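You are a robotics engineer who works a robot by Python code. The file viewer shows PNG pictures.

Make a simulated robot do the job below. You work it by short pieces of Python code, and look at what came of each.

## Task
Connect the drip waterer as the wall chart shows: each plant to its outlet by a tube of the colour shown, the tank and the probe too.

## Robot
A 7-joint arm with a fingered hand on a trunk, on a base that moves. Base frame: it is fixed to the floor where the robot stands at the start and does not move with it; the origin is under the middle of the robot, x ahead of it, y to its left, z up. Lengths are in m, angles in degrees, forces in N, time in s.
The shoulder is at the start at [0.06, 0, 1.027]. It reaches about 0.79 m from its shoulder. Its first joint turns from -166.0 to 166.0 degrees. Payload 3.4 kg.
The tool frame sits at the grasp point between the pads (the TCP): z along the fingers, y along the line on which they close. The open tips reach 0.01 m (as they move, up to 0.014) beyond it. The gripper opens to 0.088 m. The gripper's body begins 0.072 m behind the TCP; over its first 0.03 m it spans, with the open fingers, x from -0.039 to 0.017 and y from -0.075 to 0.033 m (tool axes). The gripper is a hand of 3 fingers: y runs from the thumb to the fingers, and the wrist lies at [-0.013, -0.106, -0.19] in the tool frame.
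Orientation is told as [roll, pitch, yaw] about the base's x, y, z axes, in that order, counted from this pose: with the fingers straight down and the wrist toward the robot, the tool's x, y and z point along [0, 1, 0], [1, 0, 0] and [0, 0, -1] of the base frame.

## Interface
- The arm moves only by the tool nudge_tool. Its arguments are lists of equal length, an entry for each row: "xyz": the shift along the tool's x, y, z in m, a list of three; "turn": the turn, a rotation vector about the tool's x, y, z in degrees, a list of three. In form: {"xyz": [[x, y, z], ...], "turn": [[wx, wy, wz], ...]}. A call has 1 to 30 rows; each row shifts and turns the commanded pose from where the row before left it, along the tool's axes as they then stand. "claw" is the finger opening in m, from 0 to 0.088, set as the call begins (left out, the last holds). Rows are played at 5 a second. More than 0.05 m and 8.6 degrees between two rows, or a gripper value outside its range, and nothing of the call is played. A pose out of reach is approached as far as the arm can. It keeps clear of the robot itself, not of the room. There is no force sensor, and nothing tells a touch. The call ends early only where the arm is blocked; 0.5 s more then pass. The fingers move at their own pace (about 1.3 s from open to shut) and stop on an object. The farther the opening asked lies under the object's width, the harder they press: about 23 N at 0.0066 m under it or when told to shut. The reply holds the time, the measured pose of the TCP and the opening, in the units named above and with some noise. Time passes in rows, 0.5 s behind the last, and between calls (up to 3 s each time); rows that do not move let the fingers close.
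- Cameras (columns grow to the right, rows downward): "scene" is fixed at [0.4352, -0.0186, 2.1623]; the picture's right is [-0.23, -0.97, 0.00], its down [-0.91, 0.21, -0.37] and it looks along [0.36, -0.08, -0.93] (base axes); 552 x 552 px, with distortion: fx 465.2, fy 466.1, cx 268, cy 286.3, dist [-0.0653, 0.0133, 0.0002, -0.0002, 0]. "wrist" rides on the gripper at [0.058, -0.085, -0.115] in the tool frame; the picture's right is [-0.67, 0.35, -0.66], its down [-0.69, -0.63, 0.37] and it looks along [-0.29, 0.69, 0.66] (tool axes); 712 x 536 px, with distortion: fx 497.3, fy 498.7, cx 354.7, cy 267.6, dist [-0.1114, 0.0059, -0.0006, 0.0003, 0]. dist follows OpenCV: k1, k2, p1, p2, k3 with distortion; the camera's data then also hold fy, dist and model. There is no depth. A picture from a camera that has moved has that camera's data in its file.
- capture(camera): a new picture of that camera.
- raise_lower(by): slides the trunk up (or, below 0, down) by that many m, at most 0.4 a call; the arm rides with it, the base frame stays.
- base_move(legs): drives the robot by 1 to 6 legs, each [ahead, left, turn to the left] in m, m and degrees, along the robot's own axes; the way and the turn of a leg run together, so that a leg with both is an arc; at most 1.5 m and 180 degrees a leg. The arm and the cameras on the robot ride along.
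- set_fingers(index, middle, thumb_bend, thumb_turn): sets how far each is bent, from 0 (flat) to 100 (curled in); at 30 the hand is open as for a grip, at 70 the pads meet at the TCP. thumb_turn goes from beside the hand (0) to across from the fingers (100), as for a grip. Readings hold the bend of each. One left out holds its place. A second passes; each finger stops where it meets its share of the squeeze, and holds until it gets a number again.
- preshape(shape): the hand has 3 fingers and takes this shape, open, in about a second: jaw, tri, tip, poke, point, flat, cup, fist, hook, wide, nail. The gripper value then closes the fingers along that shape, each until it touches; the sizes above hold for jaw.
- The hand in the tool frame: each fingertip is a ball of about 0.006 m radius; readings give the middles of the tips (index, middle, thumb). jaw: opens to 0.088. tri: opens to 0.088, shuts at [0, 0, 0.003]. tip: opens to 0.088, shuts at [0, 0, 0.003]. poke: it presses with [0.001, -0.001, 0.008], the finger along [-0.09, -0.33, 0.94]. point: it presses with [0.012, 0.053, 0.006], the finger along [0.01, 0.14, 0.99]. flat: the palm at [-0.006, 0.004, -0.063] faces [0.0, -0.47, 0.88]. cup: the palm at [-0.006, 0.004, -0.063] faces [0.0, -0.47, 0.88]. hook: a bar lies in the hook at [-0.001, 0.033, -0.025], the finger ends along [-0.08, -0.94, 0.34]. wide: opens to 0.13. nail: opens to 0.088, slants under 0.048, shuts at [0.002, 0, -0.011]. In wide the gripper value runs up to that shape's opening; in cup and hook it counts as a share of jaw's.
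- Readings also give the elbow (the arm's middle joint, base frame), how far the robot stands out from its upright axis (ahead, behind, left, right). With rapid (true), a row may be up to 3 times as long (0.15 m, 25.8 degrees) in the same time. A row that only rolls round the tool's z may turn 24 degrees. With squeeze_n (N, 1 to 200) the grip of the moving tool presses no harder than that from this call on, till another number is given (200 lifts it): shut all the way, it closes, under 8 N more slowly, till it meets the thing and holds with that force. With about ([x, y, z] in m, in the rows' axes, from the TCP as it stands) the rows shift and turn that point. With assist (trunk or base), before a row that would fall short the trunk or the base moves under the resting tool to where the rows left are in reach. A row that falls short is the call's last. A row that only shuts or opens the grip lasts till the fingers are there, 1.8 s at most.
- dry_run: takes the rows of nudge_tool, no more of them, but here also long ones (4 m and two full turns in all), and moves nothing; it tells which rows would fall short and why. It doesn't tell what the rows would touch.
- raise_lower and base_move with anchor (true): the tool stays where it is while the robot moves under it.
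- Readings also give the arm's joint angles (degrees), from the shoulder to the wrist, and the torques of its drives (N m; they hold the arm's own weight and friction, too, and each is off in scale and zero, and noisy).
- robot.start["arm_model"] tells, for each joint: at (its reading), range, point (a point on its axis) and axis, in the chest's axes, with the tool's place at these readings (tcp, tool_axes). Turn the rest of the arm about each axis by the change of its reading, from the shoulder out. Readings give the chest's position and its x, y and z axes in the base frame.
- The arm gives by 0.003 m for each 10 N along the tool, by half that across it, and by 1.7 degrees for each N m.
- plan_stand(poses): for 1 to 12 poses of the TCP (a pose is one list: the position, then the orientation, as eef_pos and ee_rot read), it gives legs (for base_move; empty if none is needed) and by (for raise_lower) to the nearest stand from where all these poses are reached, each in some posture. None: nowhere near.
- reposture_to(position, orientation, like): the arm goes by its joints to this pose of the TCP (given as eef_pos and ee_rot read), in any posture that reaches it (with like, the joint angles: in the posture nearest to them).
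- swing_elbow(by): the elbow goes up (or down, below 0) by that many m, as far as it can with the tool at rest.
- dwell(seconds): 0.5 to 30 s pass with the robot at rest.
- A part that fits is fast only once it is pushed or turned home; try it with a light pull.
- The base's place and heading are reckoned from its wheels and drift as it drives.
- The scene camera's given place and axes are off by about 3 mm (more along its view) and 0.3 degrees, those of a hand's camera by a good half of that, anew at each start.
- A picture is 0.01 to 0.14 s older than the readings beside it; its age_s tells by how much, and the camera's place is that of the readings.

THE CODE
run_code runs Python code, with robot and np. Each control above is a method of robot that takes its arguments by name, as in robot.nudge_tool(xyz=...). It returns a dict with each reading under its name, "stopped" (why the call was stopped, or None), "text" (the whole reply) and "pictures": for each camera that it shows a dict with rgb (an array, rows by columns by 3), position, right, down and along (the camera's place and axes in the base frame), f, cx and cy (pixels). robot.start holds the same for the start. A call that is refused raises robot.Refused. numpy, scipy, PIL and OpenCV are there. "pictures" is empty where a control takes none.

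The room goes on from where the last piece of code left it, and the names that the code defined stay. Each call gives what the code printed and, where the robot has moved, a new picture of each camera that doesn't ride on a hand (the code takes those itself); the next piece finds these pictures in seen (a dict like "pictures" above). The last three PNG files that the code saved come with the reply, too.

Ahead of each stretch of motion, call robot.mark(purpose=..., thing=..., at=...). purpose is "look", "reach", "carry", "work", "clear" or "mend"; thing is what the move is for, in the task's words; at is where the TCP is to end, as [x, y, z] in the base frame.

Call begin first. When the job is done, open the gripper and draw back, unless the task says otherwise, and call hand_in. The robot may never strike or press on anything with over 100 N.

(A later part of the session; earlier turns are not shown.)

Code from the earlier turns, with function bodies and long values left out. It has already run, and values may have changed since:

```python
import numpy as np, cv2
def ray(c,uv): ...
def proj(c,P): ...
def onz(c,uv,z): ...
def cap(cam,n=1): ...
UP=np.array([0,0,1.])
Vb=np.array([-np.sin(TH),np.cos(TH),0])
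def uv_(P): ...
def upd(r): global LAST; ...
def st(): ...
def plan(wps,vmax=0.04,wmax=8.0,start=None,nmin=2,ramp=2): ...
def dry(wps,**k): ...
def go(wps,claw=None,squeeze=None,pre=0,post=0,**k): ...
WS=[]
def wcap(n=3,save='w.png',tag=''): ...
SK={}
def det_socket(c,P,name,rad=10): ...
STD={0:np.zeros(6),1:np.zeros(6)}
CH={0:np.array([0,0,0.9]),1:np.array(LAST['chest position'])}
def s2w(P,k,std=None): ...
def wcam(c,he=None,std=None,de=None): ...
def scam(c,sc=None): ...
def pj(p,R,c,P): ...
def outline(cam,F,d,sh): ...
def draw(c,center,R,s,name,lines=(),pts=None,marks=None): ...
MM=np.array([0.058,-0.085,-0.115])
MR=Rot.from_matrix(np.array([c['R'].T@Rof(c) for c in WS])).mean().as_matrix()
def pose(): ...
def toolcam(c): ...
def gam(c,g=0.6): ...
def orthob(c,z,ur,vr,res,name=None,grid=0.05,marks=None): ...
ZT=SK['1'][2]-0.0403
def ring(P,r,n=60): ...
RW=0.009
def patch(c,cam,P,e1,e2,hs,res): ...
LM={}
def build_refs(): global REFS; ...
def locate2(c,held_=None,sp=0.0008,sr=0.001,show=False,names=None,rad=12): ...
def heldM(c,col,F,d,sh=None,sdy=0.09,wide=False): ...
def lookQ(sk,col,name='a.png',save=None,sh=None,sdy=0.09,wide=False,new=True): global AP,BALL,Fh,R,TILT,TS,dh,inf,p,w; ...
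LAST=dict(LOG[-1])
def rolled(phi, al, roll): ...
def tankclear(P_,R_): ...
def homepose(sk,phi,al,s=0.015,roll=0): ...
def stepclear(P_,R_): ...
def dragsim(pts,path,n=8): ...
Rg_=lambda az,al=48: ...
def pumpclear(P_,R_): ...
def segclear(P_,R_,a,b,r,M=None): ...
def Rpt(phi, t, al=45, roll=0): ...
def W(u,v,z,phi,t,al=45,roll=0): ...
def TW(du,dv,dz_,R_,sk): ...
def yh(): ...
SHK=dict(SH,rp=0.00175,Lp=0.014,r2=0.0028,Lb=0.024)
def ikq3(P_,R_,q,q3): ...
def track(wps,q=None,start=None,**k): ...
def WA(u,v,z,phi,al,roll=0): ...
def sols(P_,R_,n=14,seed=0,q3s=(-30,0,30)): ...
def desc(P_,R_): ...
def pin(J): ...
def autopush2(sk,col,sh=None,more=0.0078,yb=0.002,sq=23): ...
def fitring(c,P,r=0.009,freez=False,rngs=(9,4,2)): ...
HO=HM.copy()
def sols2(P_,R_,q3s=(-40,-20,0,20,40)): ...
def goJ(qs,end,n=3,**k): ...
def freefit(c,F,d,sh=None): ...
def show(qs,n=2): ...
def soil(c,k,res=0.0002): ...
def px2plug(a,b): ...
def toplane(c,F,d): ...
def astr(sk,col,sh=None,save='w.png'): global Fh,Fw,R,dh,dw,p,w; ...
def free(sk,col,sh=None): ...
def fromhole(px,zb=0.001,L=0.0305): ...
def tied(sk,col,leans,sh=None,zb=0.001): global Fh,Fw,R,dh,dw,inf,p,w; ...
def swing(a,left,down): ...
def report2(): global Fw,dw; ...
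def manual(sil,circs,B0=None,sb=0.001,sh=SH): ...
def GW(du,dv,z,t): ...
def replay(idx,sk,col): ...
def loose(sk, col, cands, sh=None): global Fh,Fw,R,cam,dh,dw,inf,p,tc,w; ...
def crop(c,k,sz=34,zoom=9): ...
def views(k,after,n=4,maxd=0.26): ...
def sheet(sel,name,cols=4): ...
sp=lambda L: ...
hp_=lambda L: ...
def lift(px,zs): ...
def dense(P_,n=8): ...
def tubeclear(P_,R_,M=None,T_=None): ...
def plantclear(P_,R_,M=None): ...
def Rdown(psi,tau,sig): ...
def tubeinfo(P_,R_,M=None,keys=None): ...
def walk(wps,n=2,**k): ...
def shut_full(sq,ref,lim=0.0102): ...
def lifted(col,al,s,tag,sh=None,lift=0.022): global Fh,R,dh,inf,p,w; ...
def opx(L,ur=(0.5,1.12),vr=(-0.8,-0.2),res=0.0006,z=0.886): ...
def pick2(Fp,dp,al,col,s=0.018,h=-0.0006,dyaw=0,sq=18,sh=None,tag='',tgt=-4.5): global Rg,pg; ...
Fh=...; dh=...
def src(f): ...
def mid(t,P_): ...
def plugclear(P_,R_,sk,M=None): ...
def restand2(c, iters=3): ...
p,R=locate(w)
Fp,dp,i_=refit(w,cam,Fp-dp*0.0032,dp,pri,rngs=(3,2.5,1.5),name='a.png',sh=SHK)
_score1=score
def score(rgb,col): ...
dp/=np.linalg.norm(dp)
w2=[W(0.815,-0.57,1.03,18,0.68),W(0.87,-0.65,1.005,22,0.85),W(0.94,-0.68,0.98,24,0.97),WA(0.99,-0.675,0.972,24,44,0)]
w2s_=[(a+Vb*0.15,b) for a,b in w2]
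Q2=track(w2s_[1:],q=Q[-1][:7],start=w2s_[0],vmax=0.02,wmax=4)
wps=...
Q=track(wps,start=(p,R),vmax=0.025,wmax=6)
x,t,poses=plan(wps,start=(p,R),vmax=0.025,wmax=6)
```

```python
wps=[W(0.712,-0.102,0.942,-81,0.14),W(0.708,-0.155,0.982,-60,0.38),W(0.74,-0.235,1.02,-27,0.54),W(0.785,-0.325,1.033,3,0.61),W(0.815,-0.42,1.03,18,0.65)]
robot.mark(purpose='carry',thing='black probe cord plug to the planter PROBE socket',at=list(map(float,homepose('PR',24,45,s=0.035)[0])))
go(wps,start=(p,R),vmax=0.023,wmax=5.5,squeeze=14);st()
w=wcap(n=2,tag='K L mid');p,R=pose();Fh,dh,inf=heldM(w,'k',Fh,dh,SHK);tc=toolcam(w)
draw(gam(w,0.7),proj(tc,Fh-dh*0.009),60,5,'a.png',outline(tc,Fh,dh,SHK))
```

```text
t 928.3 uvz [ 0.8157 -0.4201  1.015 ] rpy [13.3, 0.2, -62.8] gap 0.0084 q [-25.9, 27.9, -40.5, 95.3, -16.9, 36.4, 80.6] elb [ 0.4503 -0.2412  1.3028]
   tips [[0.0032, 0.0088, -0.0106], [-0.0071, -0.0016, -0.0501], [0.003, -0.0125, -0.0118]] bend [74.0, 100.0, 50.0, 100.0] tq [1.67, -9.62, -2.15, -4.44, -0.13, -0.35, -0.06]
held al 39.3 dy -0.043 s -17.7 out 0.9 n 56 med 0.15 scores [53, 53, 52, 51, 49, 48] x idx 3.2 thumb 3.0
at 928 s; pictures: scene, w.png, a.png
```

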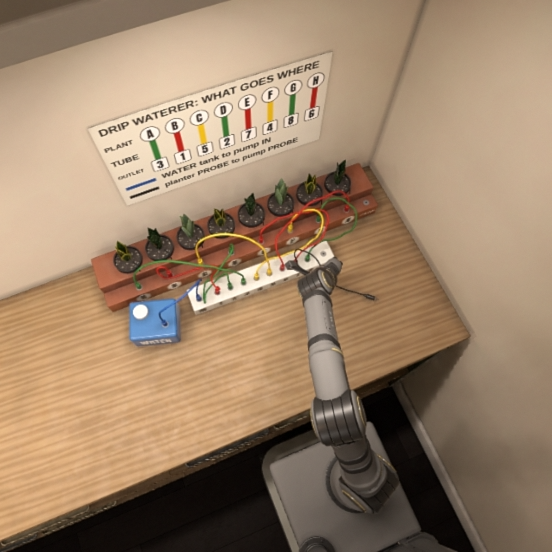

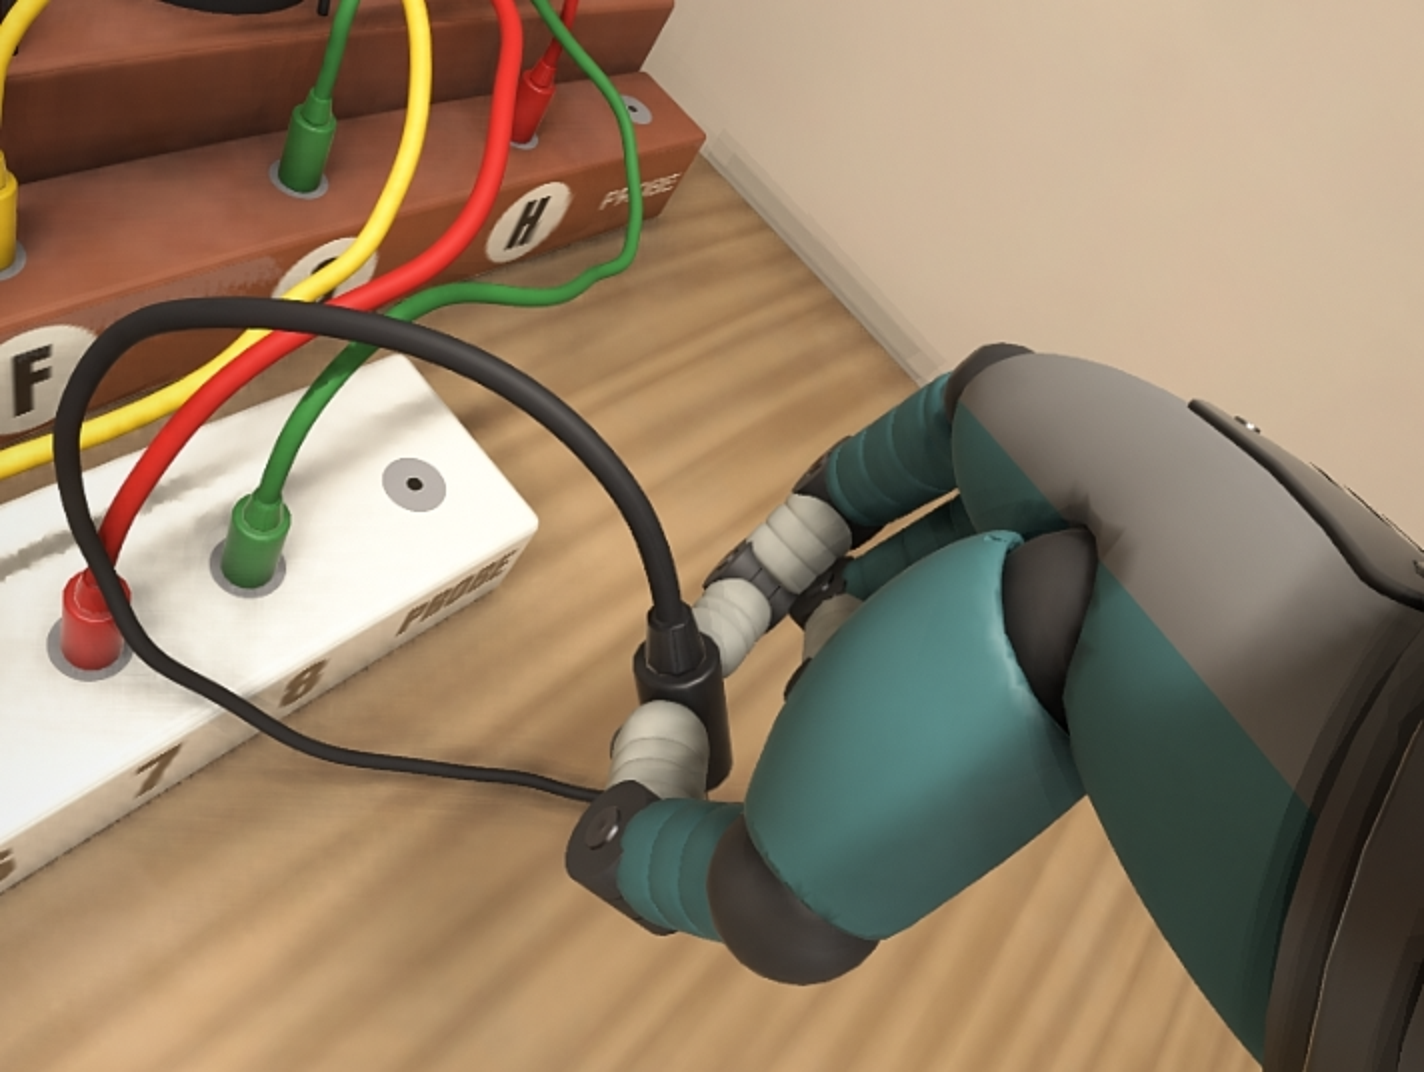

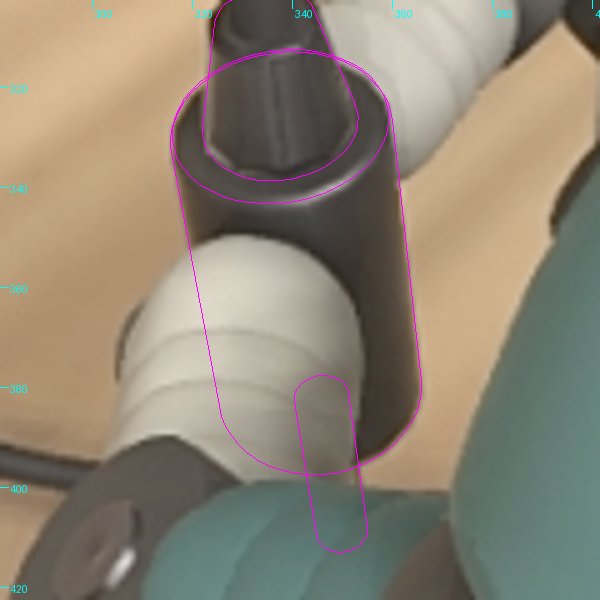

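```python
S=scam(cap('scene',8));p,R=locate2(w,(Fh,dh,SHK));print((w['de']*1e3).round(1))
orthob(S,ZT+0.006,(0.62,1.15),(-0.8,-0.25),0.0006,'o.png')
cw=wcam(w,de=w['de'])
Pw=np.array([(668,610),(645,520),(590,440),(510,380),(410,335),(300,315),(200,312),(130,328),(85,380),(68,450),(80,520),(110,590),(145,650),(210,690),(270,730),(330,755),(420,768),(520,778),(595,797)])/2.
for z in (1.04,1.0,0.95,0.883):
    print(z,uv_(onz(cw,Pw[[3,6,9,12,15,18]],z))[:,:2].round(3).tolist())
print(uv_(cw['position']),uv_(p+R@(Fh-dh*0.032)))
```

```text
[-0.6 -0.3  0.2 -0.1  0.2 -0.4]
1.04 [[0.865, -0.42], [0.892, -0.386], [0.88, -0.362], [0.854, -0.356], [0.834, -0.365], [0.812, -0.387]]
1.0 [[0.884, -0.455], [0.921, -0.409], [0.904, -0.376], [0.869, -0.368], [0.841, -0.38], [0.811, -0.41]]
0.95 [[0.908, -0.499], [0.957, -0.438], [0.935, -0.393], [0.888, -0.382], [0.85, -0.399], [0.809, -0.438]]
0.883 [[0.939, -0.559], [1.006, -0.476], [0.976, -0.416], [0.912, -0.401], [0.862, -0.423], [0.807, -0.477]]
[ 0.8156 -0.3264  1.1451] [ 0.824  -0.4148  1.0386]
at 928 s; pictures: o.png
```

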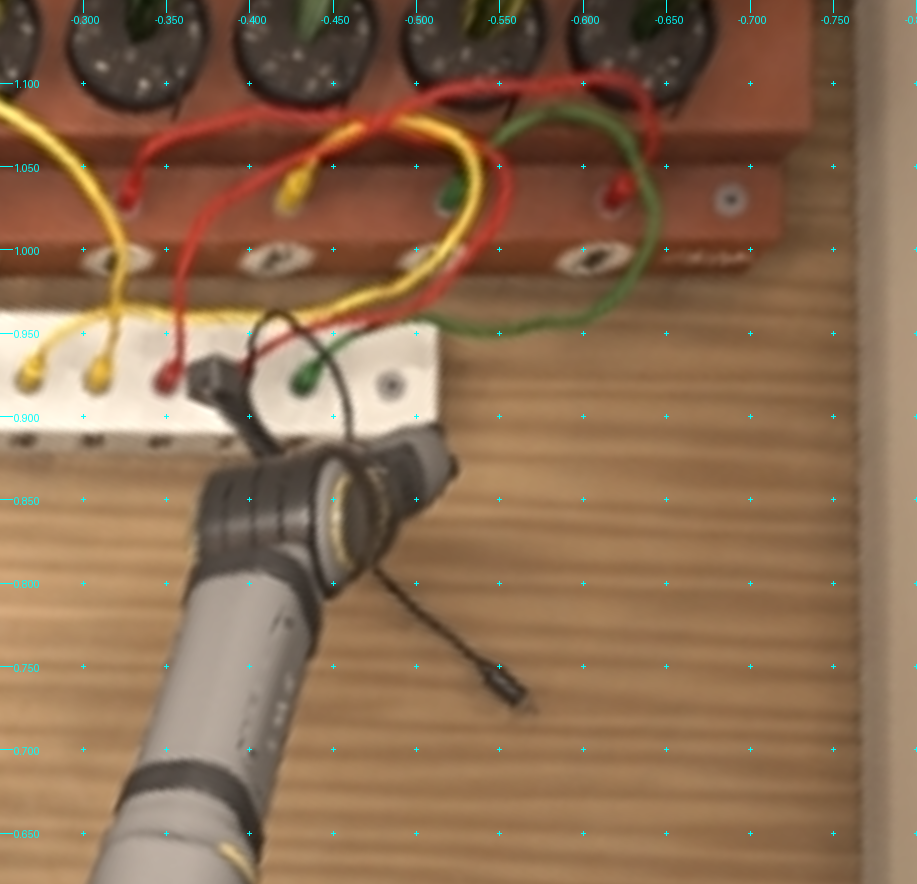

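```python
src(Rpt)
wps=[W(0.805,-0.455,1.027,2,0.63,roll=-5),W(0.80,-0.495,1.02,-18,0.62,roll=-12)]
Q=track(wps,start=(p,R),vmax=0.02,wmax=5);x,t,poses=plan(wps,start=(p,R),vmax=0.02,wmax=5)
for q_,(P_,R_) in list(zip(Q,poses))[::2]+[(Q[-1],poses[-1])]: print(q_.round().astype(int),desc(P_,R_))
dry(wps,start=(p,R),vmax=0.02,wmax=5)
w2=[wps[-1],W(0.87,-0.515,1.0,-12,0.8,roll=-12),W(0.94,-0.52,0.985,0,0.93,roll=-6),WA(0.99,-0.52,0.975,20,41,0)]
Q2=track(w2[1:],q=Q[-1][:7],start=w2[0],vmax=0.02,wmax=4);print(Q2.round().astype(int))
```

```text
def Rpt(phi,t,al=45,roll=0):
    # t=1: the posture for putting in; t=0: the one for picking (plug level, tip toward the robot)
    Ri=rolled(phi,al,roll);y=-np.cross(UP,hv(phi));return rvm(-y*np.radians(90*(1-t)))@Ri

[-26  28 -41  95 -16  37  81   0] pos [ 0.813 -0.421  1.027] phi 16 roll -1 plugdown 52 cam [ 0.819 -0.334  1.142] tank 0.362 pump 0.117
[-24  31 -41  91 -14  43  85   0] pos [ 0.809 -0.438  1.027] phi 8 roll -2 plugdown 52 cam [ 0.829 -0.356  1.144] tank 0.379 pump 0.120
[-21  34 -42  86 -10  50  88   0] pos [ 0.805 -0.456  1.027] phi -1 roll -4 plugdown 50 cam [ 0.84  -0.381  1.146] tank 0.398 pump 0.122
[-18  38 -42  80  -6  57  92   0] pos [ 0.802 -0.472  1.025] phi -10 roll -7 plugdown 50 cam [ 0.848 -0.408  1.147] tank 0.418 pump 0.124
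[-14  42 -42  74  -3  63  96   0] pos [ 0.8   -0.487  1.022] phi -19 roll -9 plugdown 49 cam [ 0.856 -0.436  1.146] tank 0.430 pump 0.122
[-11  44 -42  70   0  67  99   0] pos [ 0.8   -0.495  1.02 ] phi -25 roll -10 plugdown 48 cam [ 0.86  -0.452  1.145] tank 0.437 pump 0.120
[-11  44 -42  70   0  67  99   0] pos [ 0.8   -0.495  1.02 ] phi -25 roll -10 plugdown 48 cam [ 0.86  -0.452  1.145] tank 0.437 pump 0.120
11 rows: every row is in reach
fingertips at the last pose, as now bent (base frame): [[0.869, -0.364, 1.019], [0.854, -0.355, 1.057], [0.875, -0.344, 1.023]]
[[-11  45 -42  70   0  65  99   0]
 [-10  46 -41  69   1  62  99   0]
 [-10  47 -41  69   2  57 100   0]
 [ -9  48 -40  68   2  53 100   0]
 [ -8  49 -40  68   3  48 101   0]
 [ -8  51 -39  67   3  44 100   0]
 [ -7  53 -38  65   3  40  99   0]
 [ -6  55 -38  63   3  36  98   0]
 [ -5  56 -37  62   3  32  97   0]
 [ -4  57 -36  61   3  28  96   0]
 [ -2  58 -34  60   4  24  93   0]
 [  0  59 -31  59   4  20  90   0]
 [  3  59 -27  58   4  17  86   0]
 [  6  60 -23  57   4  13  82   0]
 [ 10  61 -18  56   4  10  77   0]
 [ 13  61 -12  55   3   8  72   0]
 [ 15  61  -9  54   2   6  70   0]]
at 928 s; pictures: scene
```

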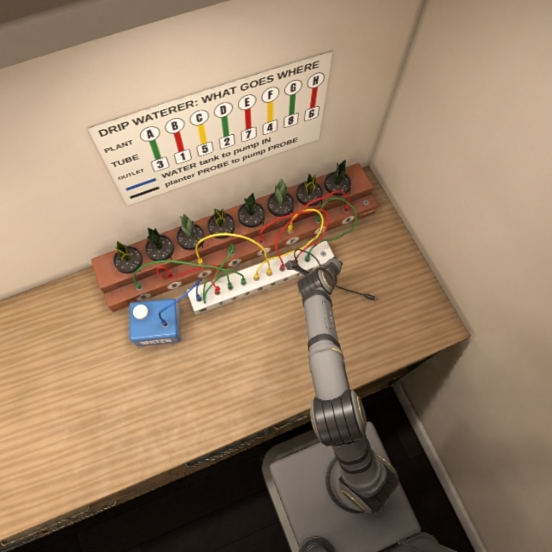

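```python
go(wps,start=(p,R),vmax=0.02,wmax=5)
upd(robot.base_move(legs=[[0.003,-0.151,0]]));print(LAST['robot x, y, heading'],uv_(LAST['chest position']))
STD[7]=STD[6].copy();STD[7][:3]=s2w(np.array(LAST['chest position']),6)-np.array(LAST['chest position']);CH[7]=np.array(LAST['chest position']);STAND=7;st()
w=wcap(n=2,tag='K L stand 7');p,R=pose();Fh,dh,inf=heldM(w,'k',Fh,dh,SHK);tc=toolcam(w)
S=scam(cap('scene',6));orthob(S,ZT+0.006,(0.62,1.15),(-0.8,-0.25),0.0006,'o.png')
```

```text
[0.321, -0.3867, 8.7] [ 0.2508 -0.4336  1.0869]
t 933.4 uvz [ 0.8007 -0.6465  1.0104] rpy [10.2, 9.8, -105.4] gap 0.0085 q [-10.9, 44.6, -41.6, 69.2, -0.2, 67.5, 98.8] elb [ 0.5149 -0.4229  1.2548]
   tips [[0.0033, 0.0092, -0.0106], [-0.0071, -0.0016, -0.0501], [0.001, -0.012, -0.0126]] bend [74.0, 100.0, 50.0, 100.0] tq [1.15, -11.55, -3.12, -4.38, -0.33, -0.1, -0.02]
held al 36.8 dy 0.008 s -18.5 out 1.7 n 66 med 0.10 scores [58, 53, 51, 50, 42, 42] x idx 3.3 thumb 1.0
at 934 s; pictures: scene, w.png, o.png
```

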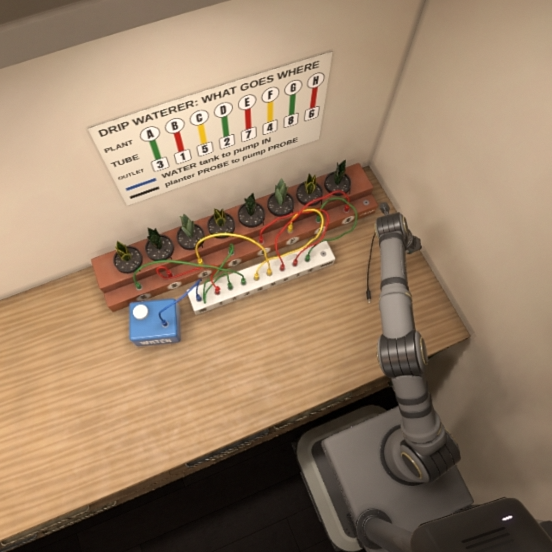

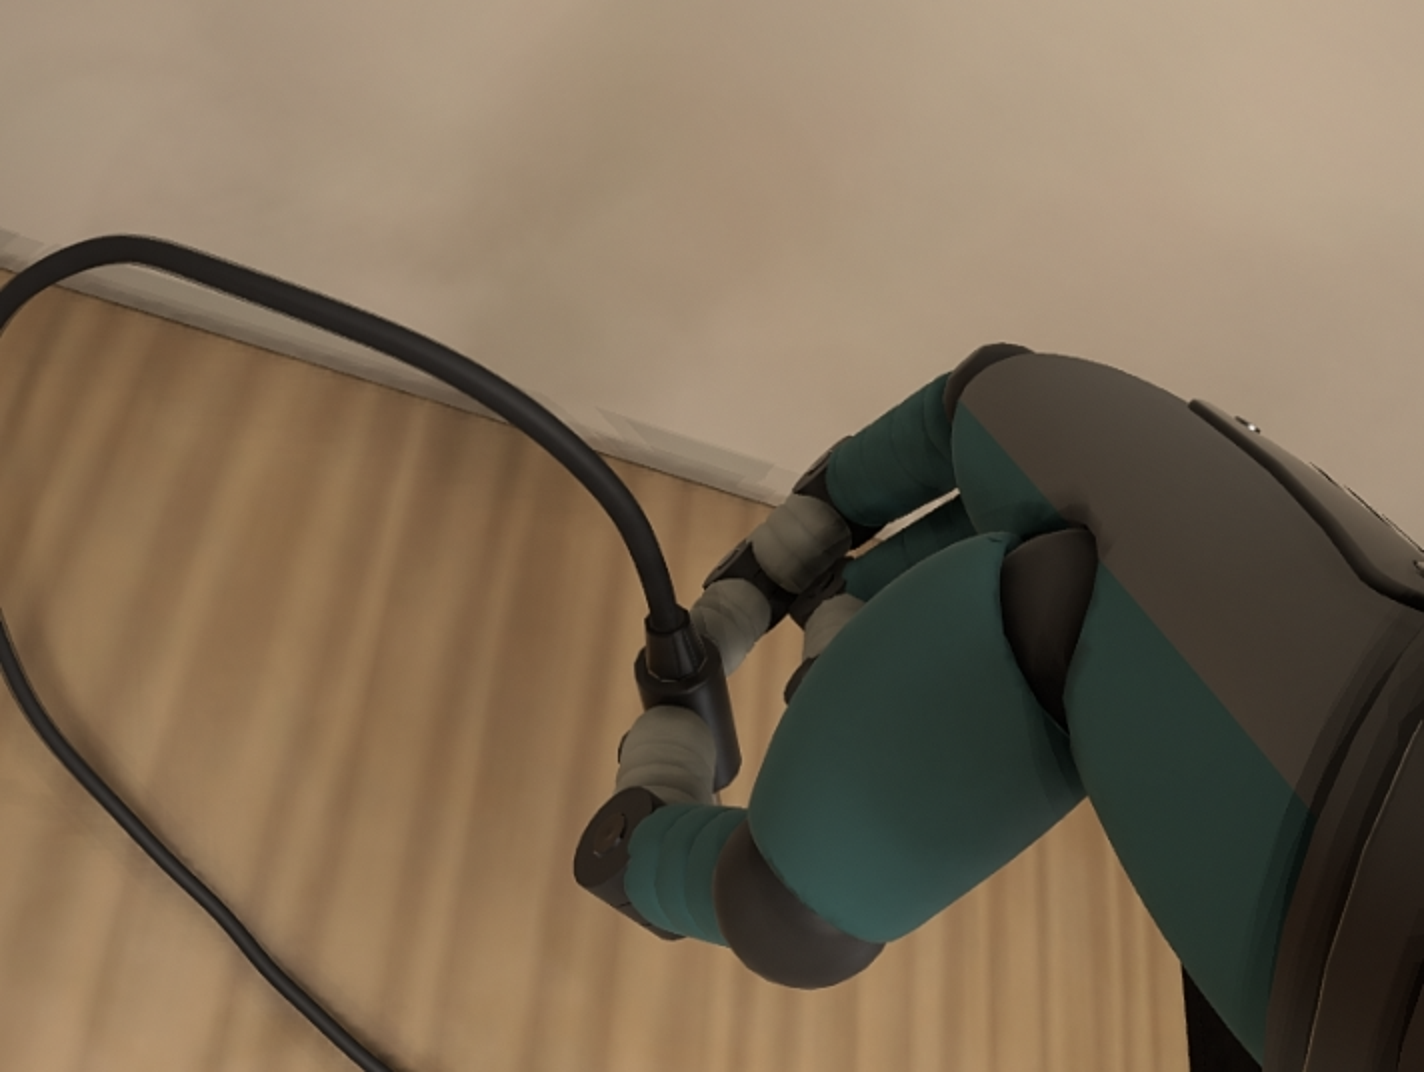

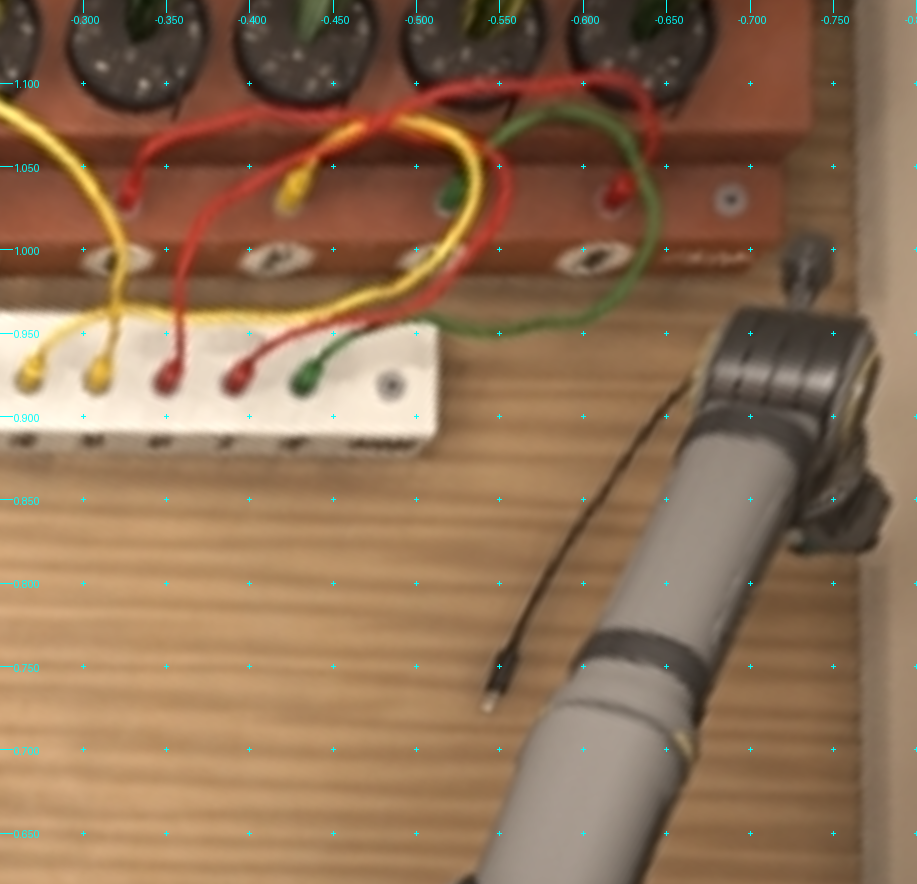

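```python
wps=[W(0.865,-0.663,1.005,-12,0.82,roll=-11),W(0.94,-0.668,0.988,3,0.98,roll=-5)]
Q=track(wps,start=(p,R),vmax=0.015,wmax=4);x,t,poses=plan(wps,start=(p,R),vmax=0.015,wmax=4)
for q_,(P_,R_) in list(zip(Q,poses))[::3]+[(Q[-1],poses[-1])]: print(q_.round().astype(int),desc(P_,R_),tubeinfo(P_,R_,keys=['G8','H6']))
r=dry(wps,start=(p,R),vmax=0.015,wmax=4)
if 'every row' in r['text']:
    go(wps,start=(p,R),vmax=0.015,wmax=4);st()
    w=wcap(n=2,tag='K L before PR');p,R=pose();Fh,dh,inf=heldM(w,'k',Fh,dh,SHK);tc=toolcam(w)
    draw(gam(w,0.7),proj(tc,Fh-dh*0.009),60,5,'a.png',outline(tc,Fh,dh,SHK))
```

```text
[-11  45 -41  69   0  66  99   0] pos [ 0.809 -0.648  1.02 ] phi -24 roll -10 plugdown 48 cam [ 0.865 -0.603  1.146] tank 0.565 pump 0.150 
[-11  46 -41  71   1  51 101   0] pos [ 0.845 -0.659  1.01 ] phi -18 roll -11 plugdown 58 cam [ 0.875 -0.605  1.141] tank 0.560 pump 0.151 
[-10  49 -40  72   2  37 101   0] pos [ 0.884 -0.665  1.001] phi -10 roll -10 plugdown 67 cam [ 0.886 -0.601  1.131] tank 0.552 pump 0.148 
[ -6  53 -37  70   2  23  97   0] pos [ 0.924 -0.668  0.991] phi -1 roll -7 plugdown 76 cam [ 0.9   -0.597  1.116] tank 0.550 pump 0.144 
[ -4  54 -35  68   2  18  95   0] pos [ 0.94  -0.668  0.988] phi 3 roll -5 plugdown 79 cam [ 0.906 -0.596  1.109] tank 0.549 pump 0.142 
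12 rows: every row is in reach
fingertips at the last pose, as now bent (base frame): [[1.039, -0.513, 0.987], [1.004, -0.511, 1.009], [1.032, -0.493, 0.988]]
t 936.5 uvz [ 0.9426 -0.6699  0.9782] rpy [43.1, 5.2, -78.0] gap 0.0084 q [-4.4, 54.1, -34.8, 68.9, 2.6, 17.8, 95.3] elb [ 0.5397 -0.4439  1.2163]
   tips [[0.0023, 0.0078, -0.0106], [-0.0071, -0.0016, -0.0501], [0.0018, -0.0119, -0.0115]] bend [74.0, 100.0, 50.0, 100.0] tq [1.56, -12.47, -3.24, -4.61, -0.04, -0.54, 0.02]
held al 36.4 dy -0.032 s -16.8 out 1.5 n 64 med 0.13 scores [54, 54, 53, 53, 53, 52] x idx 2.3 thumb 1.8
at 937 s; pictures: scene, w.png, a.png
```

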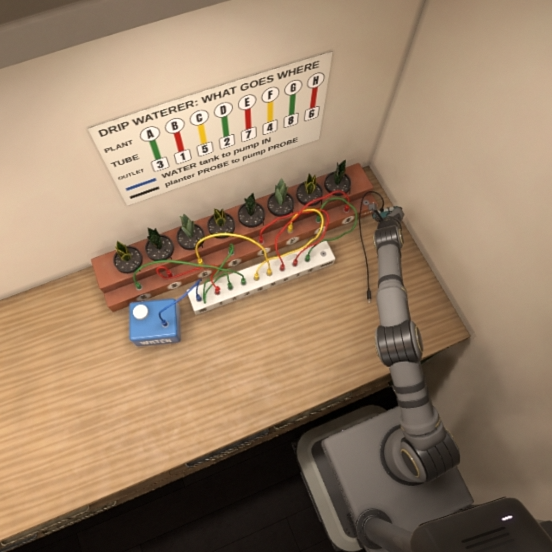

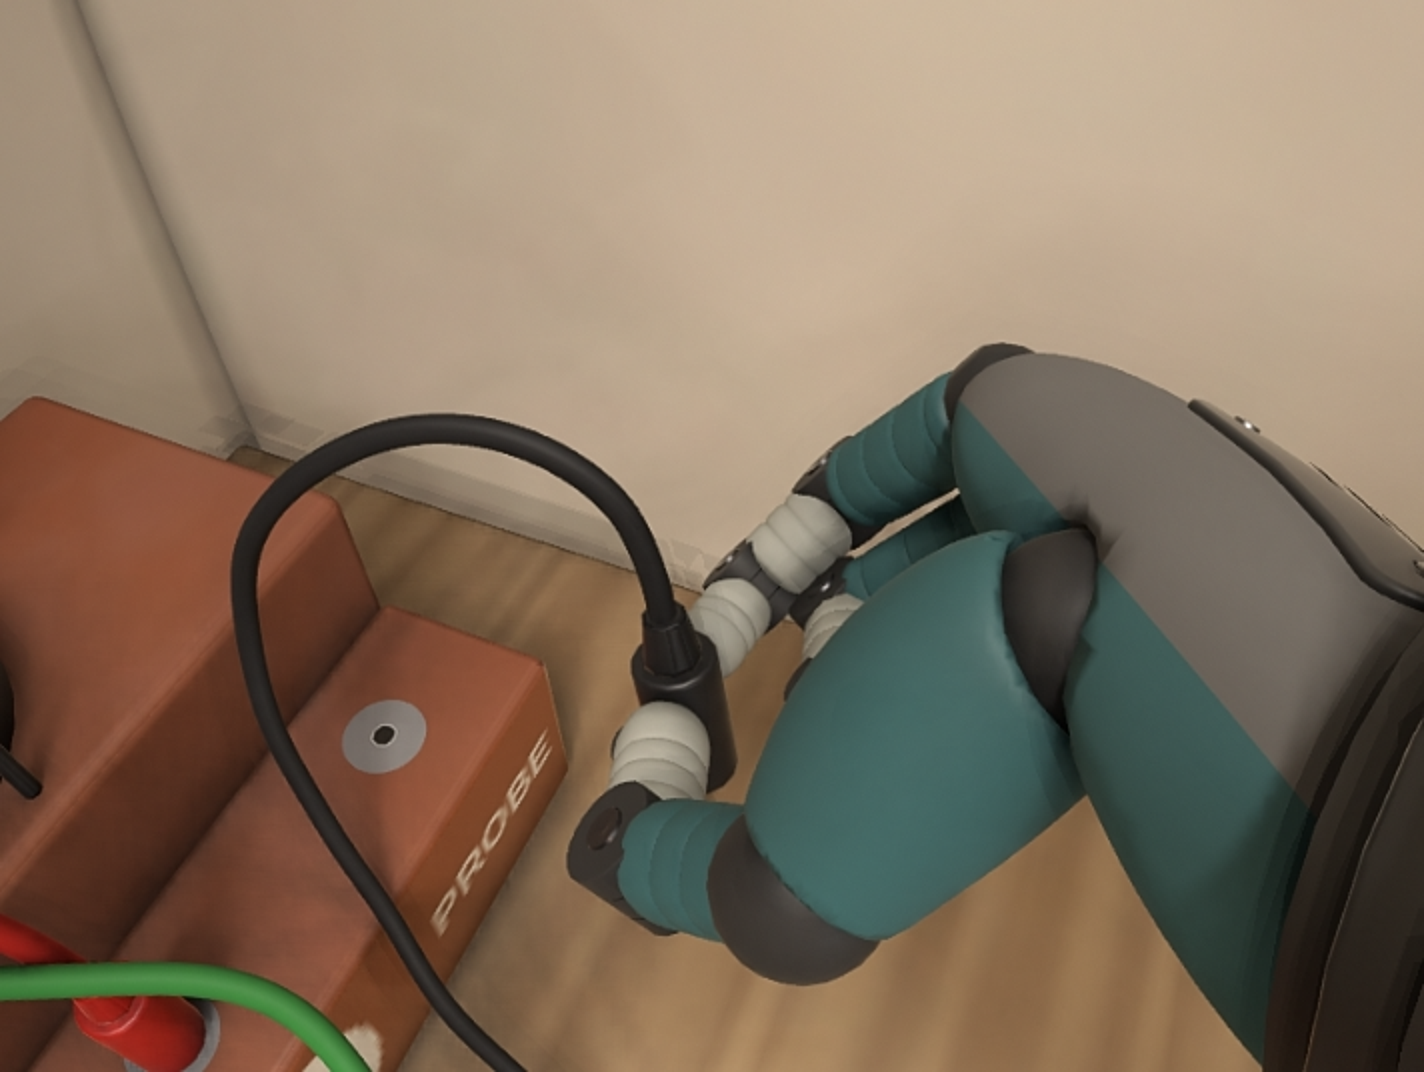

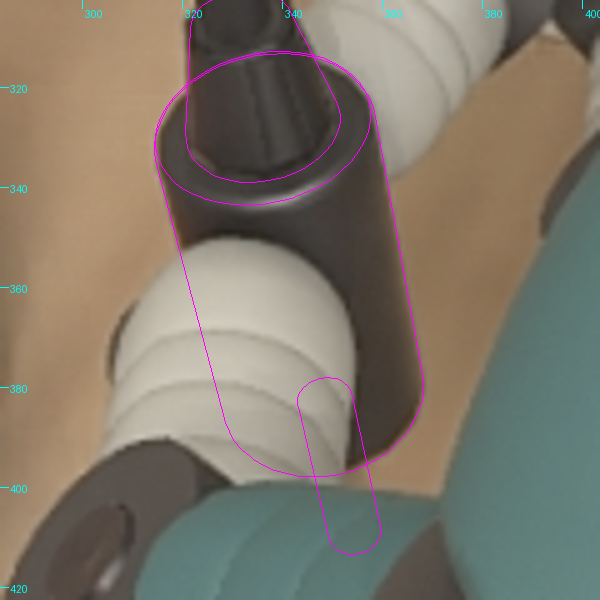

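```python
p,R=locate2(w,(Fh,dh,SHK),sp=0.003,sr=0.002,show=True);cam=wcam(w,de=w['de'])
draw(gam(w,0.8),proj(cam,SK['PR']),45,8,'a.png',[proj(cam,ring(SK['PR'],0.009)),proj(cam,ring(SK['PR'],0.0022))],w['rings'].get('PR'))
print(list(LM.keys()),{k:len(v) for k,v in REFS.items()});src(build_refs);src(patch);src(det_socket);print(uv_(SK['PR']),uv_(SK['H']),RW)
for phi in (15,24):
  for al in (38,45):
    P_,R_=homepose('PR',phi,al,s=0.034);o=P_+R_@MM;Rc=R_@MR
    print(phi,al,{k:pj(o,Rc,w,np.array([v[0]]))[0].round().tolist() for k,v in LM.items() if np.linalg.norm(v[0]-SK['PR'])<0.17},'H',pj(o,Rc,w,np.array([SK['H'],SK['PR']])).round().tolist(),stepclear(*homepose('PR',phi,al,s=0.016)));sols2(P_,R_,q3s=(-20,0))
```

```text
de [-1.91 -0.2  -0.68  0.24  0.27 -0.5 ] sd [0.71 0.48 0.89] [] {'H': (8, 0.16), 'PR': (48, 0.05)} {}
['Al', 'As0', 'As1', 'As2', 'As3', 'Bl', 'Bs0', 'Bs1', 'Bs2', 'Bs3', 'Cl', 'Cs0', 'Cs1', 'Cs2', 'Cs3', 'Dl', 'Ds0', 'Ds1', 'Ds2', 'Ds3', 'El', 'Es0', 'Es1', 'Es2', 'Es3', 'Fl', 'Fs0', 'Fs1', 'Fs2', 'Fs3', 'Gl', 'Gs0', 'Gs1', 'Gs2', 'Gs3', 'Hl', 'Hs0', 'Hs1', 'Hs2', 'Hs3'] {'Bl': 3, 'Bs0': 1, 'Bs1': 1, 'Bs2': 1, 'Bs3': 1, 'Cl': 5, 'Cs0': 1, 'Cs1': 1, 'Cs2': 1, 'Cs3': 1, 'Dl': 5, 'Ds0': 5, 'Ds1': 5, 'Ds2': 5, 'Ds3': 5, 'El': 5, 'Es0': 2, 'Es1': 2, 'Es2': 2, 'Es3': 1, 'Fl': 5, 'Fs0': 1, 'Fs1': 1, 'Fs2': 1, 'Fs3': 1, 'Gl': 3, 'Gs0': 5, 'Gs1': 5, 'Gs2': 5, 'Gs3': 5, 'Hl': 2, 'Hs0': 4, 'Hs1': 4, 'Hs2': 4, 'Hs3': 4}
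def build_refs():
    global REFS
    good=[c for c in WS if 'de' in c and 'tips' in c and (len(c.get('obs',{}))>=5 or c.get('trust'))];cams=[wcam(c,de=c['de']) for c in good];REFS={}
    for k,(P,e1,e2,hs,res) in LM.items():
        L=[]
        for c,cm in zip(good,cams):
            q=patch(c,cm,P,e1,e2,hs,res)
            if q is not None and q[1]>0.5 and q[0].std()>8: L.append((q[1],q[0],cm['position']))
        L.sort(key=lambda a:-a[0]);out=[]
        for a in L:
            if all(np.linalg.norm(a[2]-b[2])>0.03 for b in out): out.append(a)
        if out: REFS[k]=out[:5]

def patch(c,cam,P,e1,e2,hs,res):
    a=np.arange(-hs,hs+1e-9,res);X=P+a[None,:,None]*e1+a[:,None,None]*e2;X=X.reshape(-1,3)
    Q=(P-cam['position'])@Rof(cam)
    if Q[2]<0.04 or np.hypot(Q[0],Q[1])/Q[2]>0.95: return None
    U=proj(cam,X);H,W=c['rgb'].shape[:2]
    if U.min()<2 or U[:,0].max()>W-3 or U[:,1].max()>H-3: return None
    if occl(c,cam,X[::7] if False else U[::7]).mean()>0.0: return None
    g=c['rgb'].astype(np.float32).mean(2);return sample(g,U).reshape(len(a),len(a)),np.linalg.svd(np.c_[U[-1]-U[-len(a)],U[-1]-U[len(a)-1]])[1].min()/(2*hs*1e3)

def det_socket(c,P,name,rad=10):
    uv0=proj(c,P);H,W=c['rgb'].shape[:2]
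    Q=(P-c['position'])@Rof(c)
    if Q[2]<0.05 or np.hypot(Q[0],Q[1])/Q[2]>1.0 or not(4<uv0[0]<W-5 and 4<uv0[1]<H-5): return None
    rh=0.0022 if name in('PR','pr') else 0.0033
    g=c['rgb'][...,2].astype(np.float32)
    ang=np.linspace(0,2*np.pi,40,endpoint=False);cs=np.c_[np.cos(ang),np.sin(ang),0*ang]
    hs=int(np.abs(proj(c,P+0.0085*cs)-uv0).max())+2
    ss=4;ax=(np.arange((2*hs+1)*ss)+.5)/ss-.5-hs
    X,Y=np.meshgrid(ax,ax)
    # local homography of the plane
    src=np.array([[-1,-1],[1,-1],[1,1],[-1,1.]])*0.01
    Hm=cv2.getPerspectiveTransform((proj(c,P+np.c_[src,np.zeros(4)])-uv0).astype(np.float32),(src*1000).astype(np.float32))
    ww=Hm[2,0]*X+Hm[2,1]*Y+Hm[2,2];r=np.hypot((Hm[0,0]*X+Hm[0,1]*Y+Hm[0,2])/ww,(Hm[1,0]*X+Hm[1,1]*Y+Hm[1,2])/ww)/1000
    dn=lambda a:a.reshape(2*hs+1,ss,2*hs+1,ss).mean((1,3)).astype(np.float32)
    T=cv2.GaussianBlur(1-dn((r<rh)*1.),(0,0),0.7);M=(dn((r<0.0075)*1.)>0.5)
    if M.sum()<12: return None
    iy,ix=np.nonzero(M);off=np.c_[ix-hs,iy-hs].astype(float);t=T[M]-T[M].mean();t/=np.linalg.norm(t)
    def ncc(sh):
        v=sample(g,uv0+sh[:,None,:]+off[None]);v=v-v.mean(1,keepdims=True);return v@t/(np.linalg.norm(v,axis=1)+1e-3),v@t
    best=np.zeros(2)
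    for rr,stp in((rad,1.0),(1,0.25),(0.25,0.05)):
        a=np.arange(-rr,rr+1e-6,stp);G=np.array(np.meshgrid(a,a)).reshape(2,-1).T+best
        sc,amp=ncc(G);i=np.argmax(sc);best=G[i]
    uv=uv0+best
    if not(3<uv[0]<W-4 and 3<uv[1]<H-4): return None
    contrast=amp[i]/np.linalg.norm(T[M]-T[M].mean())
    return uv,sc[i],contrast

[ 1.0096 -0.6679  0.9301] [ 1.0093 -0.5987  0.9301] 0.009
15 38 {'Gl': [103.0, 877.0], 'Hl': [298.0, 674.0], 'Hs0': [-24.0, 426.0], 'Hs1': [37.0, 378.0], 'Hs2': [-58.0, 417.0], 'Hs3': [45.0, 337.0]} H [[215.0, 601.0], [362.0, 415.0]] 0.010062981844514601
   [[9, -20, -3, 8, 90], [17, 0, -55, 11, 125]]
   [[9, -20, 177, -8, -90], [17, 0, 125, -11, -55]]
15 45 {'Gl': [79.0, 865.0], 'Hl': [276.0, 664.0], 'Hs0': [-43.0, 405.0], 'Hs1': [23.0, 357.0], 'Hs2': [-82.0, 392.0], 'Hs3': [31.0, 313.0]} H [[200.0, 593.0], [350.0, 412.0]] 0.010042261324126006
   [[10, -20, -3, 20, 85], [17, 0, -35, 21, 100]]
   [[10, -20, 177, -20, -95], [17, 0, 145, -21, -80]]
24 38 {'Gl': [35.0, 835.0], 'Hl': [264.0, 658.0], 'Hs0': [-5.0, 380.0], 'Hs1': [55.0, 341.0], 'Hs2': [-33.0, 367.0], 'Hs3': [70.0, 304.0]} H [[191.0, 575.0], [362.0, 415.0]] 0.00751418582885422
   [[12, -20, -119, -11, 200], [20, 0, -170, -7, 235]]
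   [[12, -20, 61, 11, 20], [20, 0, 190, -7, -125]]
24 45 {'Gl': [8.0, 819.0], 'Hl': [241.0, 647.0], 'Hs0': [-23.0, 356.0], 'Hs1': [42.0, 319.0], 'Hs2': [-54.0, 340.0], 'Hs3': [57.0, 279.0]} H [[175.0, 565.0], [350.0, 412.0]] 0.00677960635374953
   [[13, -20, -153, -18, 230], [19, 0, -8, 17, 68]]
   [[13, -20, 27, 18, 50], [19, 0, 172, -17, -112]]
at 937 s; pictures: a.png
```

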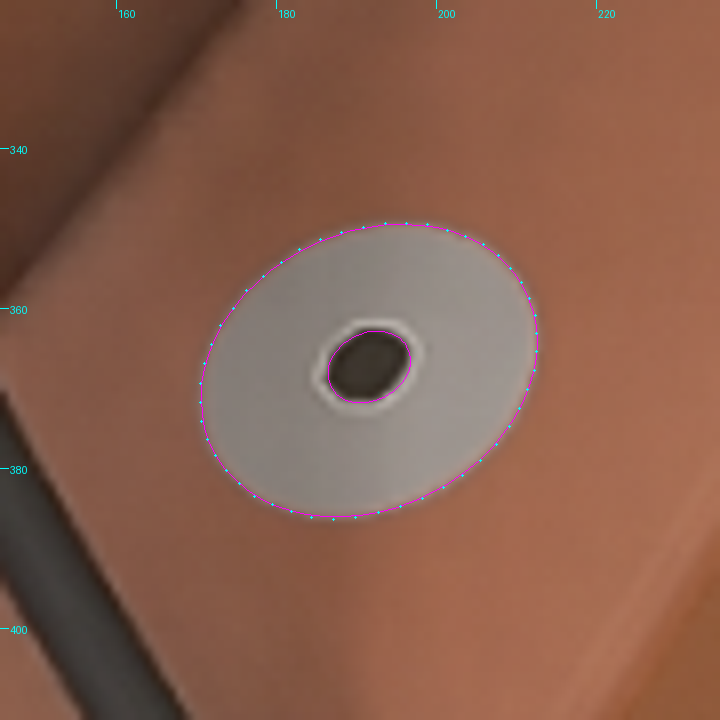

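```python
STD[7][:2]+=w['de'][:2]*0.8;p,R=locate2(w,(Fh,dh,SHK),show=True)
Ri=rolled(14,38.5,0.5);tipT=Fh+dh*SHK['Lp'];print(uv_(p+R@tipT-SK['PR']))
wps=[TW(-0.024,0.003,0.009,Ri,'PR')];Q=track(wps,start=(p,R),vmax=0.008,wmax=2.5);print(Q.round().astype(int),tubeinfo(*wps[0],keys=['G8']))
r=dry(wps,start=(p,R),vmax=0.008,wmax=2.5)
if 'every row' in r['text']:
    go(wps,start=(p,R),vmax=0.008,wmax=2.5);st();lookQ('PR','k',save='w.png',sh=SHK);print({k:len(v) for k,v in w['rings'].items()},list(w['lm']),(w['de']*1e3).round(1))
```

```text
de [-0.6   0.03 -0.38  0.09  0.25 -0.12] sd [0.4  0.25 0.52] [] {'H': (9, 0.08), 'PR': (48, 0.05)} {}
[-0.0769  0.0027  0.0275]
[[ -4  54 -34  68   3  17  95   0]
 [ -3  55 -33  68   3  15  94   0]
 [ -2  56 -32  67   3  13  93   0]
 [ -1  57 -31  66   2  11  92   0]
 [  0  58 -30  65   2   9  91   0]
 [  1  59 -28  63   2   7  90   0]
 [  3  60 -27  62   2   5  89   0]
 [  4  61 -25  60   1   3  88   0]
 [  5  62 -24  59   1   3  88   0]] 
9 rows: every row is in reach
fingertips at the last pose, as now bent (base frame): [[1.087, -0.5, 0.97], [1.05, -0.506, 0.986], [1.078, -0.482, 0.969]]
t 939.0 uvz [ 0.9934 -0.6666  0.9608] rpy [51.6, -0.8, -66.3] gap 0.0081 q [4.4, 62.1, -24.8, 59.5, 1.0, 2.4, 87.9] elb [ 0.5556 -0.4741  1.1779]
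   tips [[0.0023, 0.0078, -0.0106], [-0.0071, -0.0016, -0.0501], [0.0013, -0.0128, -0.0117]] bend [74.0, 100.0, 50.0, 100.0] tq [1.67, -13.9, -2.25, -5.04, -0.01, -0.52, -0.03]
held al 36.4 dy 0.024 s -16.5 out 1.3 n 54 med 0.37 scores [42, 41, 39, 20, 18, 15] x idx 2.3 thumb 1.3
   sd [0.8 0.8 0.8] tip-sock [-21.4   1.2   9.2] ball [-21.4   1.2  10.9] tilt [-1.3 -2.5] axis at pinch [-20.7   2.5  39.6] t 939.0
{} [] [0. 0. 0. 0. 0. 0.]
at 939 s; pictures: scene, w.png, a.png
```

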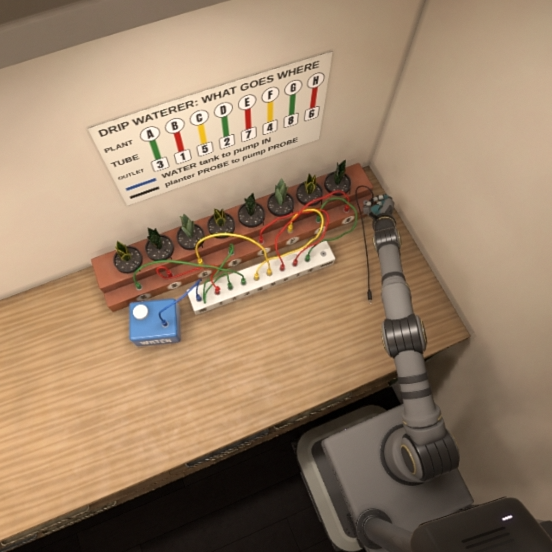

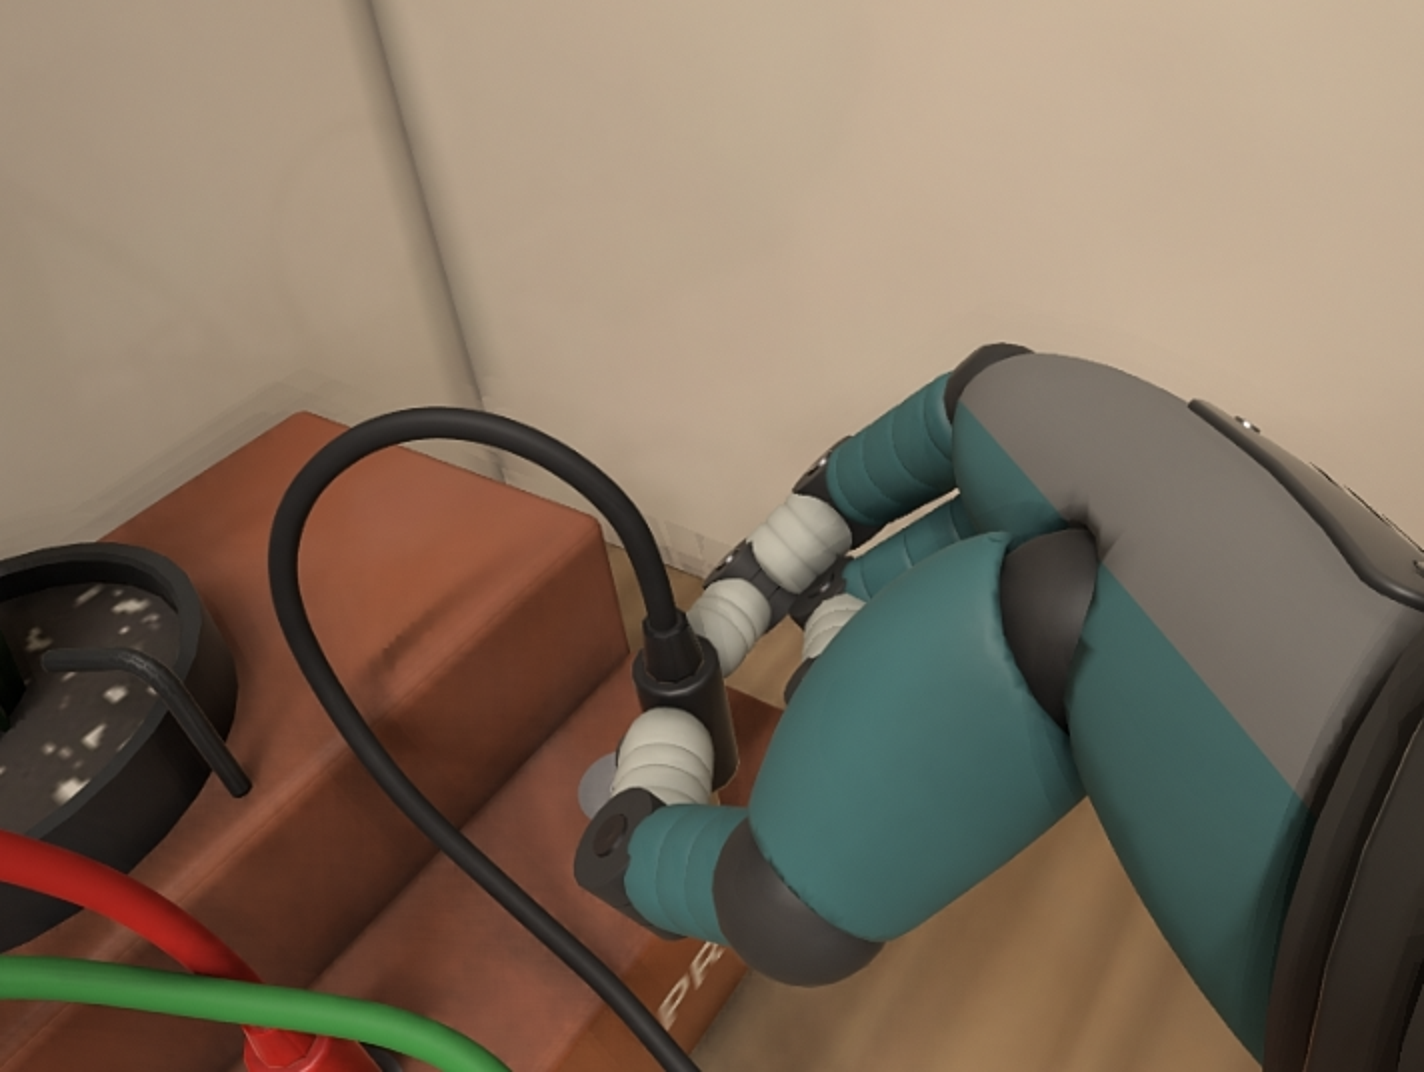

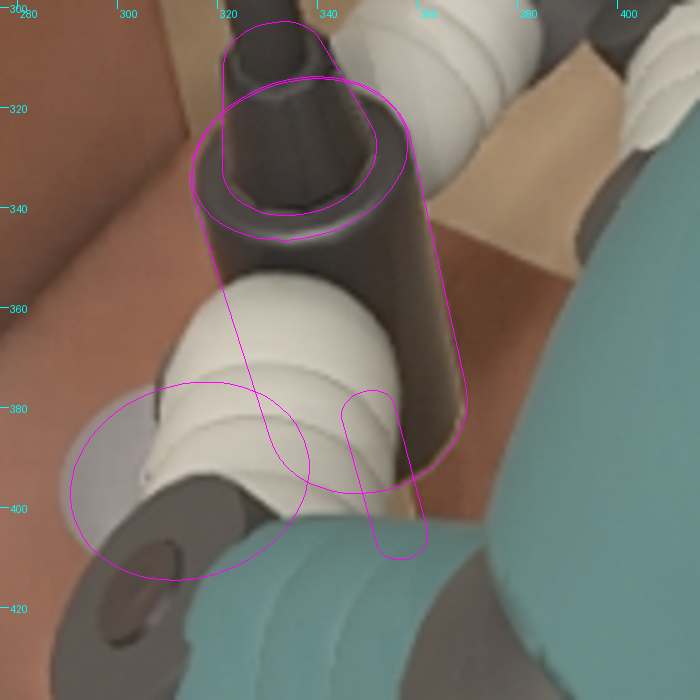

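```python
cA,cB=WS[-2],WS[-1];print(cA['tag'],cB['tag']);camA,camB=wcam(cA,de=cA['de']),wcam(cB)
def tri2(a,b):
    r1=ray(camA,np.array([a])/2.)[0];r2=ray(camB,np.array([b])/2.)[0];o1,o2=camA['position'],camB['position']
    t=np.linalg.lstsq(np.c_[r1,-r2],o2-o1,rcond=None)[0];return uv_((o1+r1*t[0]+o2+r2*t[1])/2).round(4),np.linalg.norm(o1+r1*t[0]-o2-r2*t[1]).round(4)
print('back corner',tri2((35,395),(302,410)),'front corner',tri2((333,495),(597,517)),'concave',tri2((382,609),(629,654)),'nozzle',tri2((35,793),(243,792)))
print(uv_(onz(camA,np.array([(382,609),(543,660),(330,985)])/2.,0.9296)).round(4))
```

```text
K L before PR PR Q
back corner (array([ 1.1286, -0.6968,  0.9652]), np.float64(0.0007)) front corner (array([ 1.0373, -0.7009,  0.9611]), np.float64(0.0002)) concave (array([ 1.0351, -0.6996,  0.9241]), np.float64(0.0014)) nozzle (array([ 1.0342, -0.6174,  0.97  ]), np.float64(0.0003))
[[ 1.0304 -0.6966  0.9296]
 [ 0.9878 -0.6989  0.9296]
 [ 0.9885 -0.6197  0.9296]]
at 939 s; pictures: none, as the robot has not moved
```

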